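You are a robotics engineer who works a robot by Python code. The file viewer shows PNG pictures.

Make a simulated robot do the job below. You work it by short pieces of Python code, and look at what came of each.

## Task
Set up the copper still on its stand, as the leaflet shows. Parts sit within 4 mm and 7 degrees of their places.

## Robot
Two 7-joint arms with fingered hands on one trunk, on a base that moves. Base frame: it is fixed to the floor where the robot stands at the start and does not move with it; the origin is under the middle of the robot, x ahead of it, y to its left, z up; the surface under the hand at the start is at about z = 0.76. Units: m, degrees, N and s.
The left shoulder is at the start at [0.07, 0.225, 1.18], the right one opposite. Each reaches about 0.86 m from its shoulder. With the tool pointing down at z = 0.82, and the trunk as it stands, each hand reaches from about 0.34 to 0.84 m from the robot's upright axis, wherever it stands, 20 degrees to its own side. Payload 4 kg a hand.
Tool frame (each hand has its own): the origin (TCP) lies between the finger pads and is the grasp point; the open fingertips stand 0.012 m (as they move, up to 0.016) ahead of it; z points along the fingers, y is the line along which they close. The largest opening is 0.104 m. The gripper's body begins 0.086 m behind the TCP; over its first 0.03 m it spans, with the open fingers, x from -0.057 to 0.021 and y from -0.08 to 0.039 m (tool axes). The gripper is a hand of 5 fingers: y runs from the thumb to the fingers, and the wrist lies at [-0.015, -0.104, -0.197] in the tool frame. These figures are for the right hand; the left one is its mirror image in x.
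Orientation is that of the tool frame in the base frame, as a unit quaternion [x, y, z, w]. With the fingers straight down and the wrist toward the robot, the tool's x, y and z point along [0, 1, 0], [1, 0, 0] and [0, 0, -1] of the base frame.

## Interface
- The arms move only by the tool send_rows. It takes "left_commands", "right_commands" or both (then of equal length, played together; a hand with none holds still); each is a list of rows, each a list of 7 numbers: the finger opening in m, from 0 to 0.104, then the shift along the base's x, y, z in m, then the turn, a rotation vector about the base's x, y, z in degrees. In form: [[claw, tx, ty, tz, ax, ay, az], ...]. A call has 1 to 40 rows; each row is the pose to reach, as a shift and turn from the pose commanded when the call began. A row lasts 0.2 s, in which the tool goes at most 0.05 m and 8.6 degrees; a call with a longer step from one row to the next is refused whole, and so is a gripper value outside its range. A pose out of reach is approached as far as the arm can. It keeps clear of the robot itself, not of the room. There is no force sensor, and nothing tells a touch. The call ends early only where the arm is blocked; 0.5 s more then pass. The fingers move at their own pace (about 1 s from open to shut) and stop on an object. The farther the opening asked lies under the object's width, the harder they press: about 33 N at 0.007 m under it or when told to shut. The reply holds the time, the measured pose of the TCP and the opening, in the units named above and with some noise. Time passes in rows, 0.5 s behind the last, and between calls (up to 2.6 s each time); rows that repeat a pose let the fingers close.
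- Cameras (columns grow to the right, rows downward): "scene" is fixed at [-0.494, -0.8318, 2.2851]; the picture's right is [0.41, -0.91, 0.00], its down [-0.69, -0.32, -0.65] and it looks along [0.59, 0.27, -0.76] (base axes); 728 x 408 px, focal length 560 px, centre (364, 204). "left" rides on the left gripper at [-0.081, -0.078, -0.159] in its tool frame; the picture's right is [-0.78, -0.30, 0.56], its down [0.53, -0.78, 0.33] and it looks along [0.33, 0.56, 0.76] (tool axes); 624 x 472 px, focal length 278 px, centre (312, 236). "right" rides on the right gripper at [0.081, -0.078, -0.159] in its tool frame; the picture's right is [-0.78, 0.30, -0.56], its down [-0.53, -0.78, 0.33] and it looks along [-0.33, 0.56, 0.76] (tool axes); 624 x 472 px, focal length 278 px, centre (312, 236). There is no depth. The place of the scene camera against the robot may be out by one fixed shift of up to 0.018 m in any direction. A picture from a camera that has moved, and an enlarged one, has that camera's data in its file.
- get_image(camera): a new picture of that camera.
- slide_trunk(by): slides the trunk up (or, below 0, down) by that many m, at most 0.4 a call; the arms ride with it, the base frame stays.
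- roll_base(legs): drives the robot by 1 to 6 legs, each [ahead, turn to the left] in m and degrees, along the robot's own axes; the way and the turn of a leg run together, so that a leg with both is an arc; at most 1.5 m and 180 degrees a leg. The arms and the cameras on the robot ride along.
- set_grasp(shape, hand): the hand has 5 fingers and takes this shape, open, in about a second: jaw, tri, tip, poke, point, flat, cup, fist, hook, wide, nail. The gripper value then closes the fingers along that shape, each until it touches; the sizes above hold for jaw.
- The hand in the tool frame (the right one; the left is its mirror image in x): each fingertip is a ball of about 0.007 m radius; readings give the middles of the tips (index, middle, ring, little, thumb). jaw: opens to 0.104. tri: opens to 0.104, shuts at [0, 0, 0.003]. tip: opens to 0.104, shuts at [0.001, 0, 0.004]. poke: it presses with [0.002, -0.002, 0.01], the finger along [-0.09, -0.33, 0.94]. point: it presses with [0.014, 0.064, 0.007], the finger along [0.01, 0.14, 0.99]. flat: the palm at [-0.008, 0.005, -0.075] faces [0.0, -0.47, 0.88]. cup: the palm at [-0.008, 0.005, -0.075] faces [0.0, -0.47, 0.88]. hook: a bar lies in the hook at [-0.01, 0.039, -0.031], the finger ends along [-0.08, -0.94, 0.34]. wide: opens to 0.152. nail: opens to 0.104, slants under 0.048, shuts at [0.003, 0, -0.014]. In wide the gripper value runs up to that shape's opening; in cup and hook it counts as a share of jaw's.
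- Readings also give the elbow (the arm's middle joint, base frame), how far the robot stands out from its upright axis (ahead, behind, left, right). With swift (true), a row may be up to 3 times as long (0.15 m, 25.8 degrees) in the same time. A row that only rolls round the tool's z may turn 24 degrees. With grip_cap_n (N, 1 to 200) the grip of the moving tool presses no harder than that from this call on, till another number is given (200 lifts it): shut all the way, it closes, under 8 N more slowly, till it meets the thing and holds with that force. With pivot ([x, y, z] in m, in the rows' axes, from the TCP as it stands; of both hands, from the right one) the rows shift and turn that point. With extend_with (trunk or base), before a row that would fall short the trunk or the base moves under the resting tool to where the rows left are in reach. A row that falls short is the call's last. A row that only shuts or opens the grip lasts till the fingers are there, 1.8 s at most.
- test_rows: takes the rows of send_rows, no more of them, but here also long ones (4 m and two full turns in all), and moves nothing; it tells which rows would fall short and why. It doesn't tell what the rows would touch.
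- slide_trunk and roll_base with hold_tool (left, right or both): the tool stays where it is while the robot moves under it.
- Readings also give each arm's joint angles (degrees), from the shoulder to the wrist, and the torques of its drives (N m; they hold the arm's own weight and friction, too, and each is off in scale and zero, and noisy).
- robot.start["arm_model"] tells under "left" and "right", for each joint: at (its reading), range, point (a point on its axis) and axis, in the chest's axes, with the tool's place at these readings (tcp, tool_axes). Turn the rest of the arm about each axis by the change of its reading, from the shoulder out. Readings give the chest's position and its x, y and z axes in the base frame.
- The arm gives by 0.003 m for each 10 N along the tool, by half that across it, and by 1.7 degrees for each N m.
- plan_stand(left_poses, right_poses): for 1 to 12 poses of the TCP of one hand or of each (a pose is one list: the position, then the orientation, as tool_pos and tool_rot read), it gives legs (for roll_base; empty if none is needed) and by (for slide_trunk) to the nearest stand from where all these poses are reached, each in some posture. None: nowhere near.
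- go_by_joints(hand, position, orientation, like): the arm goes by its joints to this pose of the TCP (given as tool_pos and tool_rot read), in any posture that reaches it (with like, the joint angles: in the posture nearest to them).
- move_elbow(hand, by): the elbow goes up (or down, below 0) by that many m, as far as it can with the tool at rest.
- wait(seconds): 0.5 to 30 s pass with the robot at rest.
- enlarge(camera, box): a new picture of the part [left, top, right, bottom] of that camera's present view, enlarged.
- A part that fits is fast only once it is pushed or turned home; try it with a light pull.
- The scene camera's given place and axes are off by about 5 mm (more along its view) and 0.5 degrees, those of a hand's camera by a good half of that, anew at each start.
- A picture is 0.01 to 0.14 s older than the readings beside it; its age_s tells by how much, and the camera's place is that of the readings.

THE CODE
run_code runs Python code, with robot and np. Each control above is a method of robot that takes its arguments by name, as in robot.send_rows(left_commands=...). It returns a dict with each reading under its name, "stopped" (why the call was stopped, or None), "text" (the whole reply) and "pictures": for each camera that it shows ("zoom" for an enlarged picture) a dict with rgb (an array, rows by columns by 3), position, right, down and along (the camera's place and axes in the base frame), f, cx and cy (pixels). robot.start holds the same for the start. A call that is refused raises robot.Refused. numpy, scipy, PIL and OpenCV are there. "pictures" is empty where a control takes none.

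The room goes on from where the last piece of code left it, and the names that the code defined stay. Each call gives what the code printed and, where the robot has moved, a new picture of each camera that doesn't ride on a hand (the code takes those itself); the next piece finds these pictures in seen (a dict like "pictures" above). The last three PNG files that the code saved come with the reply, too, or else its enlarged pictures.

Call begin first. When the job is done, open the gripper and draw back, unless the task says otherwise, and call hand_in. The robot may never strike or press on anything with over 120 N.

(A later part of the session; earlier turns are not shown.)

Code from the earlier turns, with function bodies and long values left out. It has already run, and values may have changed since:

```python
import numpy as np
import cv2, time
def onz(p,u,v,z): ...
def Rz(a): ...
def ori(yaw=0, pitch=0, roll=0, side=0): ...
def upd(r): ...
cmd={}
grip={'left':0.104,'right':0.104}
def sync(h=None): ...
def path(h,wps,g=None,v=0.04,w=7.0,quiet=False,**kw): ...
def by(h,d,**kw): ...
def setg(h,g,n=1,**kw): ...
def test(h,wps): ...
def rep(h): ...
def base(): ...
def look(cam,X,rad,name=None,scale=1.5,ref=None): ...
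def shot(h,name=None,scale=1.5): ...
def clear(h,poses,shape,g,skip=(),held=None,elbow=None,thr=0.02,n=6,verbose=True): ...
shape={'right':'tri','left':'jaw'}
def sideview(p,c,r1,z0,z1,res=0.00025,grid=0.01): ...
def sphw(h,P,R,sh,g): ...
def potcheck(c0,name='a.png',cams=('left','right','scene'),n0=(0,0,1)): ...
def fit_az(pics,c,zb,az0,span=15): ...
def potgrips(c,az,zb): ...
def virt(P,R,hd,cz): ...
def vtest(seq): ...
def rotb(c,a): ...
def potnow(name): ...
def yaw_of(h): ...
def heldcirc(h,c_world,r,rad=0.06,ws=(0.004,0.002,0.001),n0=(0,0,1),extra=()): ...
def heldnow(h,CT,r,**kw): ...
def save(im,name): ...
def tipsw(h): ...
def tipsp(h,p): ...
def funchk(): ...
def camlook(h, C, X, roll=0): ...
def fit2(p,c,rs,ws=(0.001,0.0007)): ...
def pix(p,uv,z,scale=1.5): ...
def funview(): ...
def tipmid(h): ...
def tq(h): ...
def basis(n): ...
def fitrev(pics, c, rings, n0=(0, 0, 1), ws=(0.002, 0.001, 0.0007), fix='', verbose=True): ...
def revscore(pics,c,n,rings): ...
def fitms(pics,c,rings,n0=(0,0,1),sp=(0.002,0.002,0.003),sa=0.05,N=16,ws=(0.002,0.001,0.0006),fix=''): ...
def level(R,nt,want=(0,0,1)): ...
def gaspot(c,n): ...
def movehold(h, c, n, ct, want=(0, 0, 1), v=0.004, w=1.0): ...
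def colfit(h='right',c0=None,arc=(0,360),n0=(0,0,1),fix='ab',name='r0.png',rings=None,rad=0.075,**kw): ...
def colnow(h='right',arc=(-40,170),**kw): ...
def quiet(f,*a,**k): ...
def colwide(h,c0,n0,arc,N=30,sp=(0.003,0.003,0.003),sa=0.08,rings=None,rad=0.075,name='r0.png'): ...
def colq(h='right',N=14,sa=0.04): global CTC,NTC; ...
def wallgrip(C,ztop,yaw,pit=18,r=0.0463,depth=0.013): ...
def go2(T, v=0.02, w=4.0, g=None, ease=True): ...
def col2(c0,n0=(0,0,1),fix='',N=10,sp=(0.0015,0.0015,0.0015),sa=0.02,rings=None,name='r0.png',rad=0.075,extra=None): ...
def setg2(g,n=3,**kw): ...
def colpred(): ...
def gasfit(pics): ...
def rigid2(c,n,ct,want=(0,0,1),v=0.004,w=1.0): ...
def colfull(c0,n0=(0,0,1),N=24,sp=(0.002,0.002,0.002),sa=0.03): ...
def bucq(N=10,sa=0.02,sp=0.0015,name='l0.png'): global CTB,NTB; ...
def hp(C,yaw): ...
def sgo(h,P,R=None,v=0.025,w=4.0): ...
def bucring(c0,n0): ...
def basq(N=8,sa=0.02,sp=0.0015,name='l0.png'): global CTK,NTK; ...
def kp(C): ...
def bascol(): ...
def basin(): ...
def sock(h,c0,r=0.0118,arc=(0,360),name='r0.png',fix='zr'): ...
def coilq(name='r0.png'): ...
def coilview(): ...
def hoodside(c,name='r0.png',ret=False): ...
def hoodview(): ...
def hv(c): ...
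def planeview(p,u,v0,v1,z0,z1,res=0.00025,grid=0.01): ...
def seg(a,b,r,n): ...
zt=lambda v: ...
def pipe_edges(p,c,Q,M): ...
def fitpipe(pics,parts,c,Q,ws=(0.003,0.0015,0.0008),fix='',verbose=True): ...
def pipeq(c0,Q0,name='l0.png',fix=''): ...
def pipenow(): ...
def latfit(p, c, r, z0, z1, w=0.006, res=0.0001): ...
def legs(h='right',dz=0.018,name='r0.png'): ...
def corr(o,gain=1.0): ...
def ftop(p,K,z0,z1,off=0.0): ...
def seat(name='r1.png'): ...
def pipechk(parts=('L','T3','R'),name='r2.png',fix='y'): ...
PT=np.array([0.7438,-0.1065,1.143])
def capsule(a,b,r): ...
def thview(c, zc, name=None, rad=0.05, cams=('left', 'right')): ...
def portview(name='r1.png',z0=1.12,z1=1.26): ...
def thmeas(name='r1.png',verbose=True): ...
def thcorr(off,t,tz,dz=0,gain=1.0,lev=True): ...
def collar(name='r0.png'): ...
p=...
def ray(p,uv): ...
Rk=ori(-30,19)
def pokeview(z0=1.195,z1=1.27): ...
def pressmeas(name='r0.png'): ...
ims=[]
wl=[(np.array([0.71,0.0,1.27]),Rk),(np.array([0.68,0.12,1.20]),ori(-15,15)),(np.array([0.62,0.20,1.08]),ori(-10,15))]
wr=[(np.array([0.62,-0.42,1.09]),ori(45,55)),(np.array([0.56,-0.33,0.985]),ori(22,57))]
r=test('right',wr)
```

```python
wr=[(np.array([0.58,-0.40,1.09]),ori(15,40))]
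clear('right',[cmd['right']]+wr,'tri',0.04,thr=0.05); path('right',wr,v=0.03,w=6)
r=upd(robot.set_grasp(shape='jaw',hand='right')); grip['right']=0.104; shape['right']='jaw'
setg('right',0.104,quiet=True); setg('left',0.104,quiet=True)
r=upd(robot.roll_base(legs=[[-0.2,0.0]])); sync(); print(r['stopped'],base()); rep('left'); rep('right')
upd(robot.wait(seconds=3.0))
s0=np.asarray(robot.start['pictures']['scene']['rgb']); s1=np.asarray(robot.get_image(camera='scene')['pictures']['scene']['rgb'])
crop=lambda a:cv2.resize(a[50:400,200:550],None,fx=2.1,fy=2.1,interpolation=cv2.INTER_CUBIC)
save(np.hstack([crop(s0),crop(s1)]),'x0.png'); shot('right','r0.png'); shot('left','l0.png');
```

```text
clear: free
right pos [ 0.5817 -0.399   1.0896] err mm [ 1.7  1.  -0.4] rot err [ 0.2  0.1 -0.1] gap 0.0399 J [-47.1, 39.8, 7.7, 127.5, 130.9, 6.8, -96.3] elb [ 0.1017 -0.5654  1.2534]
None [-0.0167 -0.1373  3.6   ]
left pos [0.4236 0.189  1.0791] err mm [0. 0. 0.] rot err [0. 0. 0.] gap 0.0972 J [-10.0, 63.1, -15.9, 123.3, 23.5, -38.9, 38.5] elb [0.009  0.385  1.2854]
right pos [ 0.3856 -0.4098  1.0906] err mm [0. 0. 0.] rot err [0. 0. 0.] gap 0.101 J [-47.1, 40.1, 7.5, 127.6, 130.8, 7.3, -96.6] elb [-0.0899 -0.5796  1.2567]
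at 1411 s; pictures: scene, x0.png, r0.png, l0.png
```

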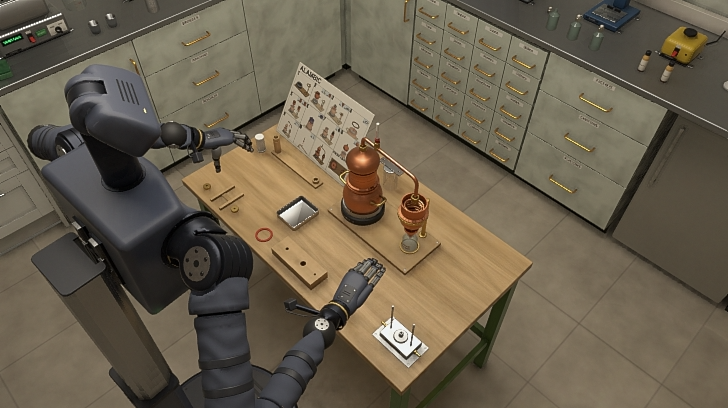

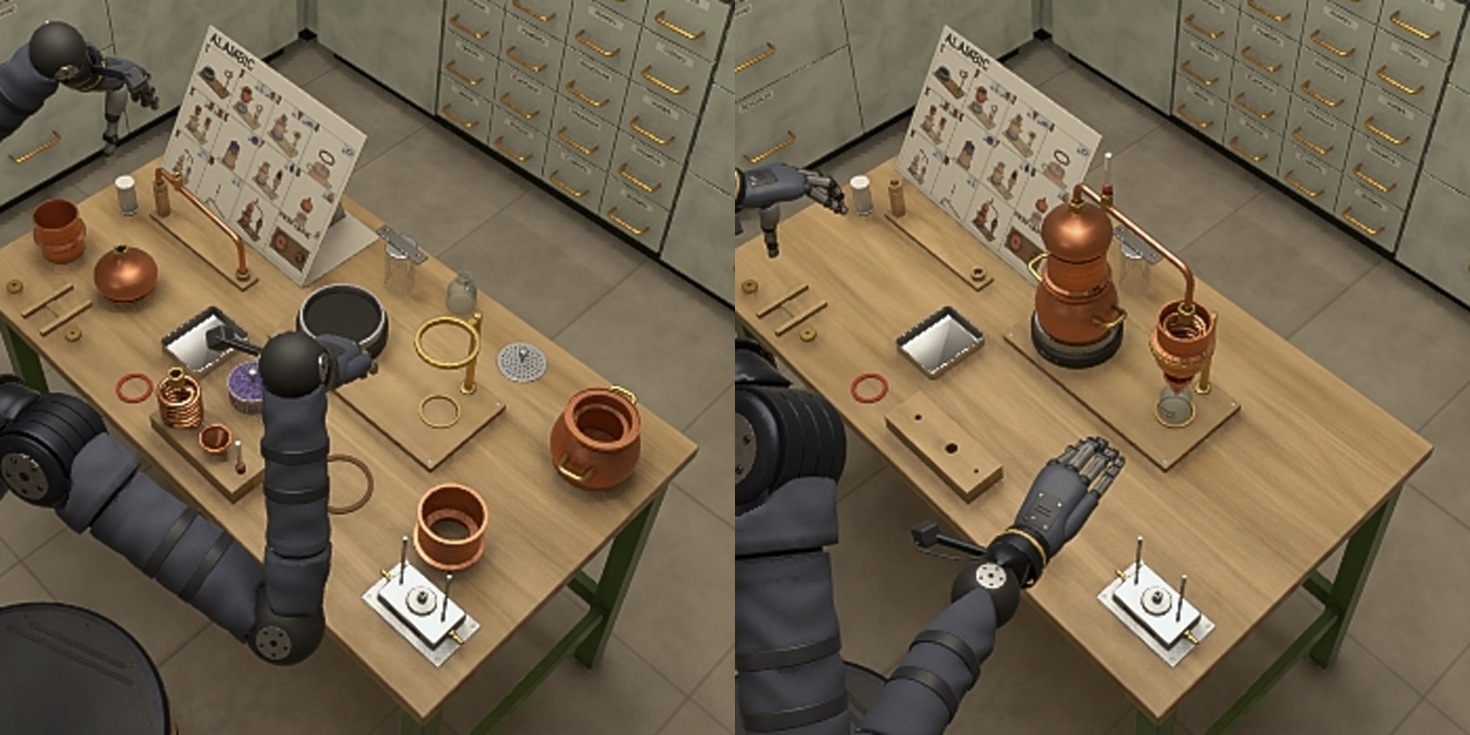

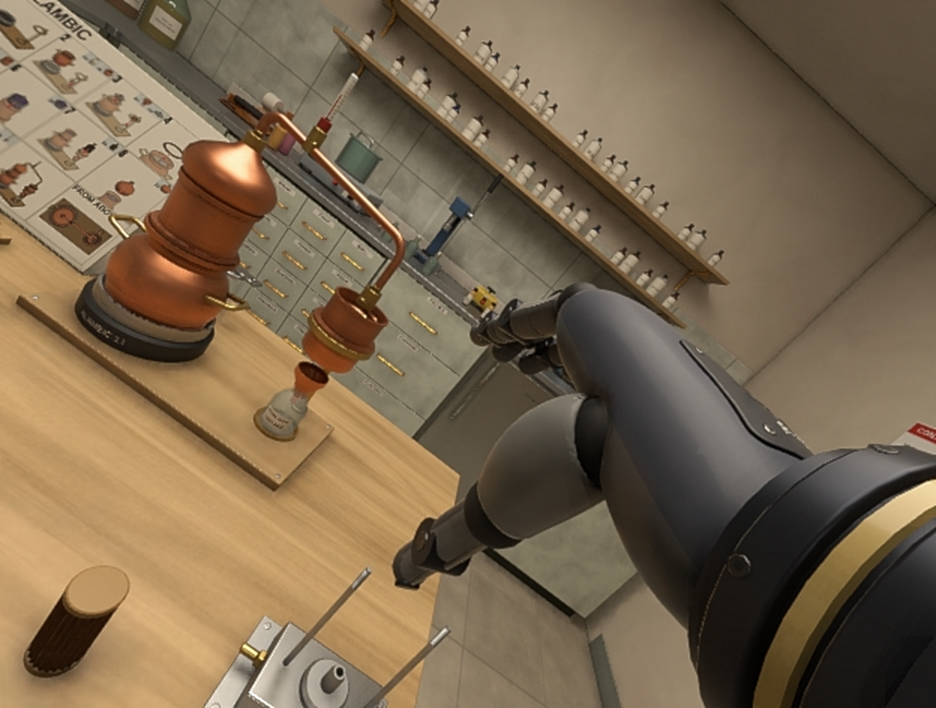

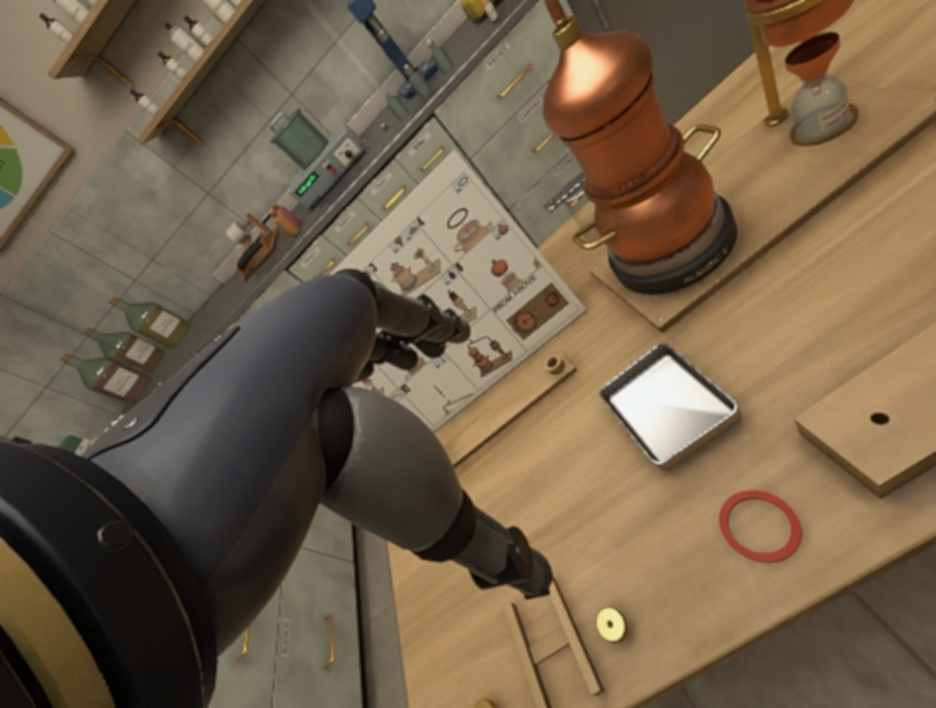

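```python
pr=look('right',[0.746,-0.14,1.0],0.26); save(planeview(pr,0.746,-0.36,0.08,0.76,1.24,res=0.0005,grid=0.05),'r0.png')
pr=look('right',[0.746,-0.15,1.12],0.13); c2,Q2,E2=fitpipe([pr],[['L','P','T1','T2','Tm','T3','R']],np.array([0.7457,-0.1668,1.109]),Rz(1.0),fix='xc')
print([np.round(np.array(latfit(pr,PT,r,z0,z1,w=0.008)[:2])*1000,1) for r,z0,z1 in ((0.0089,1.131,1.139),(0.0074,1.147,1.153),(0.0042,1.2,1.21))])
save(sideview(pr,PT,0.07,1.06,1.23,res=0.00025),'r1.png')
p=shot('right'); print('cartridge top seen at',onz(p,(97/1.5,590/1.5),0.83))
```

```text
pipe [ 0.7457 -0.1672  1.1095] rot [-0.5  0.5  1. ] med 0.15 inl 0.90
[array([0.4, 8.9]), array([0.5, 7.3]), array([0.7, 4.3])]
elev 1.8366471276626857
Traceback (most recent call last):
  File "code251", line 5, in <module>
    p=shot('right'); print('cartridge top seen at',onz(p,(97/1.5,590/1.5),0.83))
                                                   ~~~^^^^^^^^^^^^^^^^^^^^^^^^^
TypeError: onz() missing 1 required positional argument: 'z'
at 1416 s; pictures: r0.png, r1.png
```

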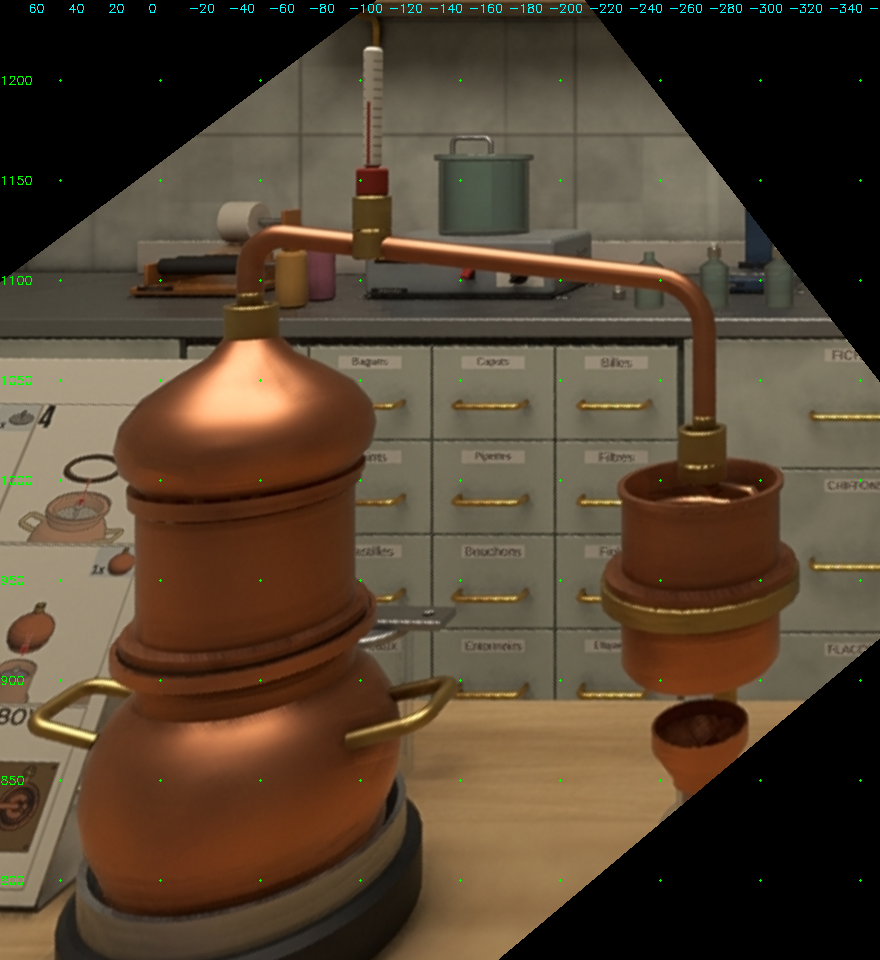

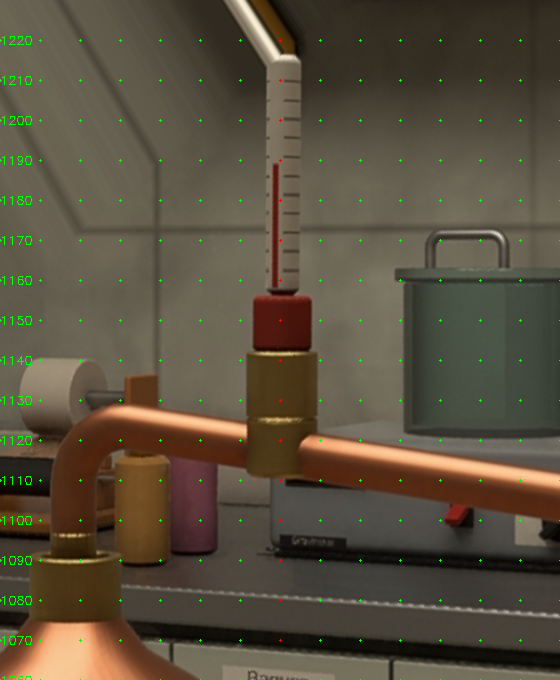

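```python
print('cartridge top seen at',onz(p,97/1.5,590/1.5,0.83),'expected (0.418,-0.30)')
```

```text
Traceback (most recent call last):
  File "code252", line 1, in <module>
    print('cartridge top seen at',onz(p,97/1.5,590/1.5,0.83),'expected (0.418,-0.30)')
                                  ~~~^^^^^^^^^^^^^^^^^^^^^^^
  File "code4", line 10, in onz
    o,d=ray(p,u,v); return o+d*(z-o[2])/d[2]
        ~~~^^^^^^^
TypeError: ray() takes 2 positional arguments but 3 were given
at 1416 s; pictures: none, as the robot has not moved
```

```python
d=ray(p,(97/1.5,590/1.5)); print(p['position']+d*(0.83-p['position'][2])/d[2],'expected (0.418,-0.30)')
```

```text
[ 0.4172 -0.3011  0.83  ] expected (0.418,-0.30)
at 1416 s; pictures: none, as the robot has not moved
```

Request:
hand_in()

```text
Handed in.
```

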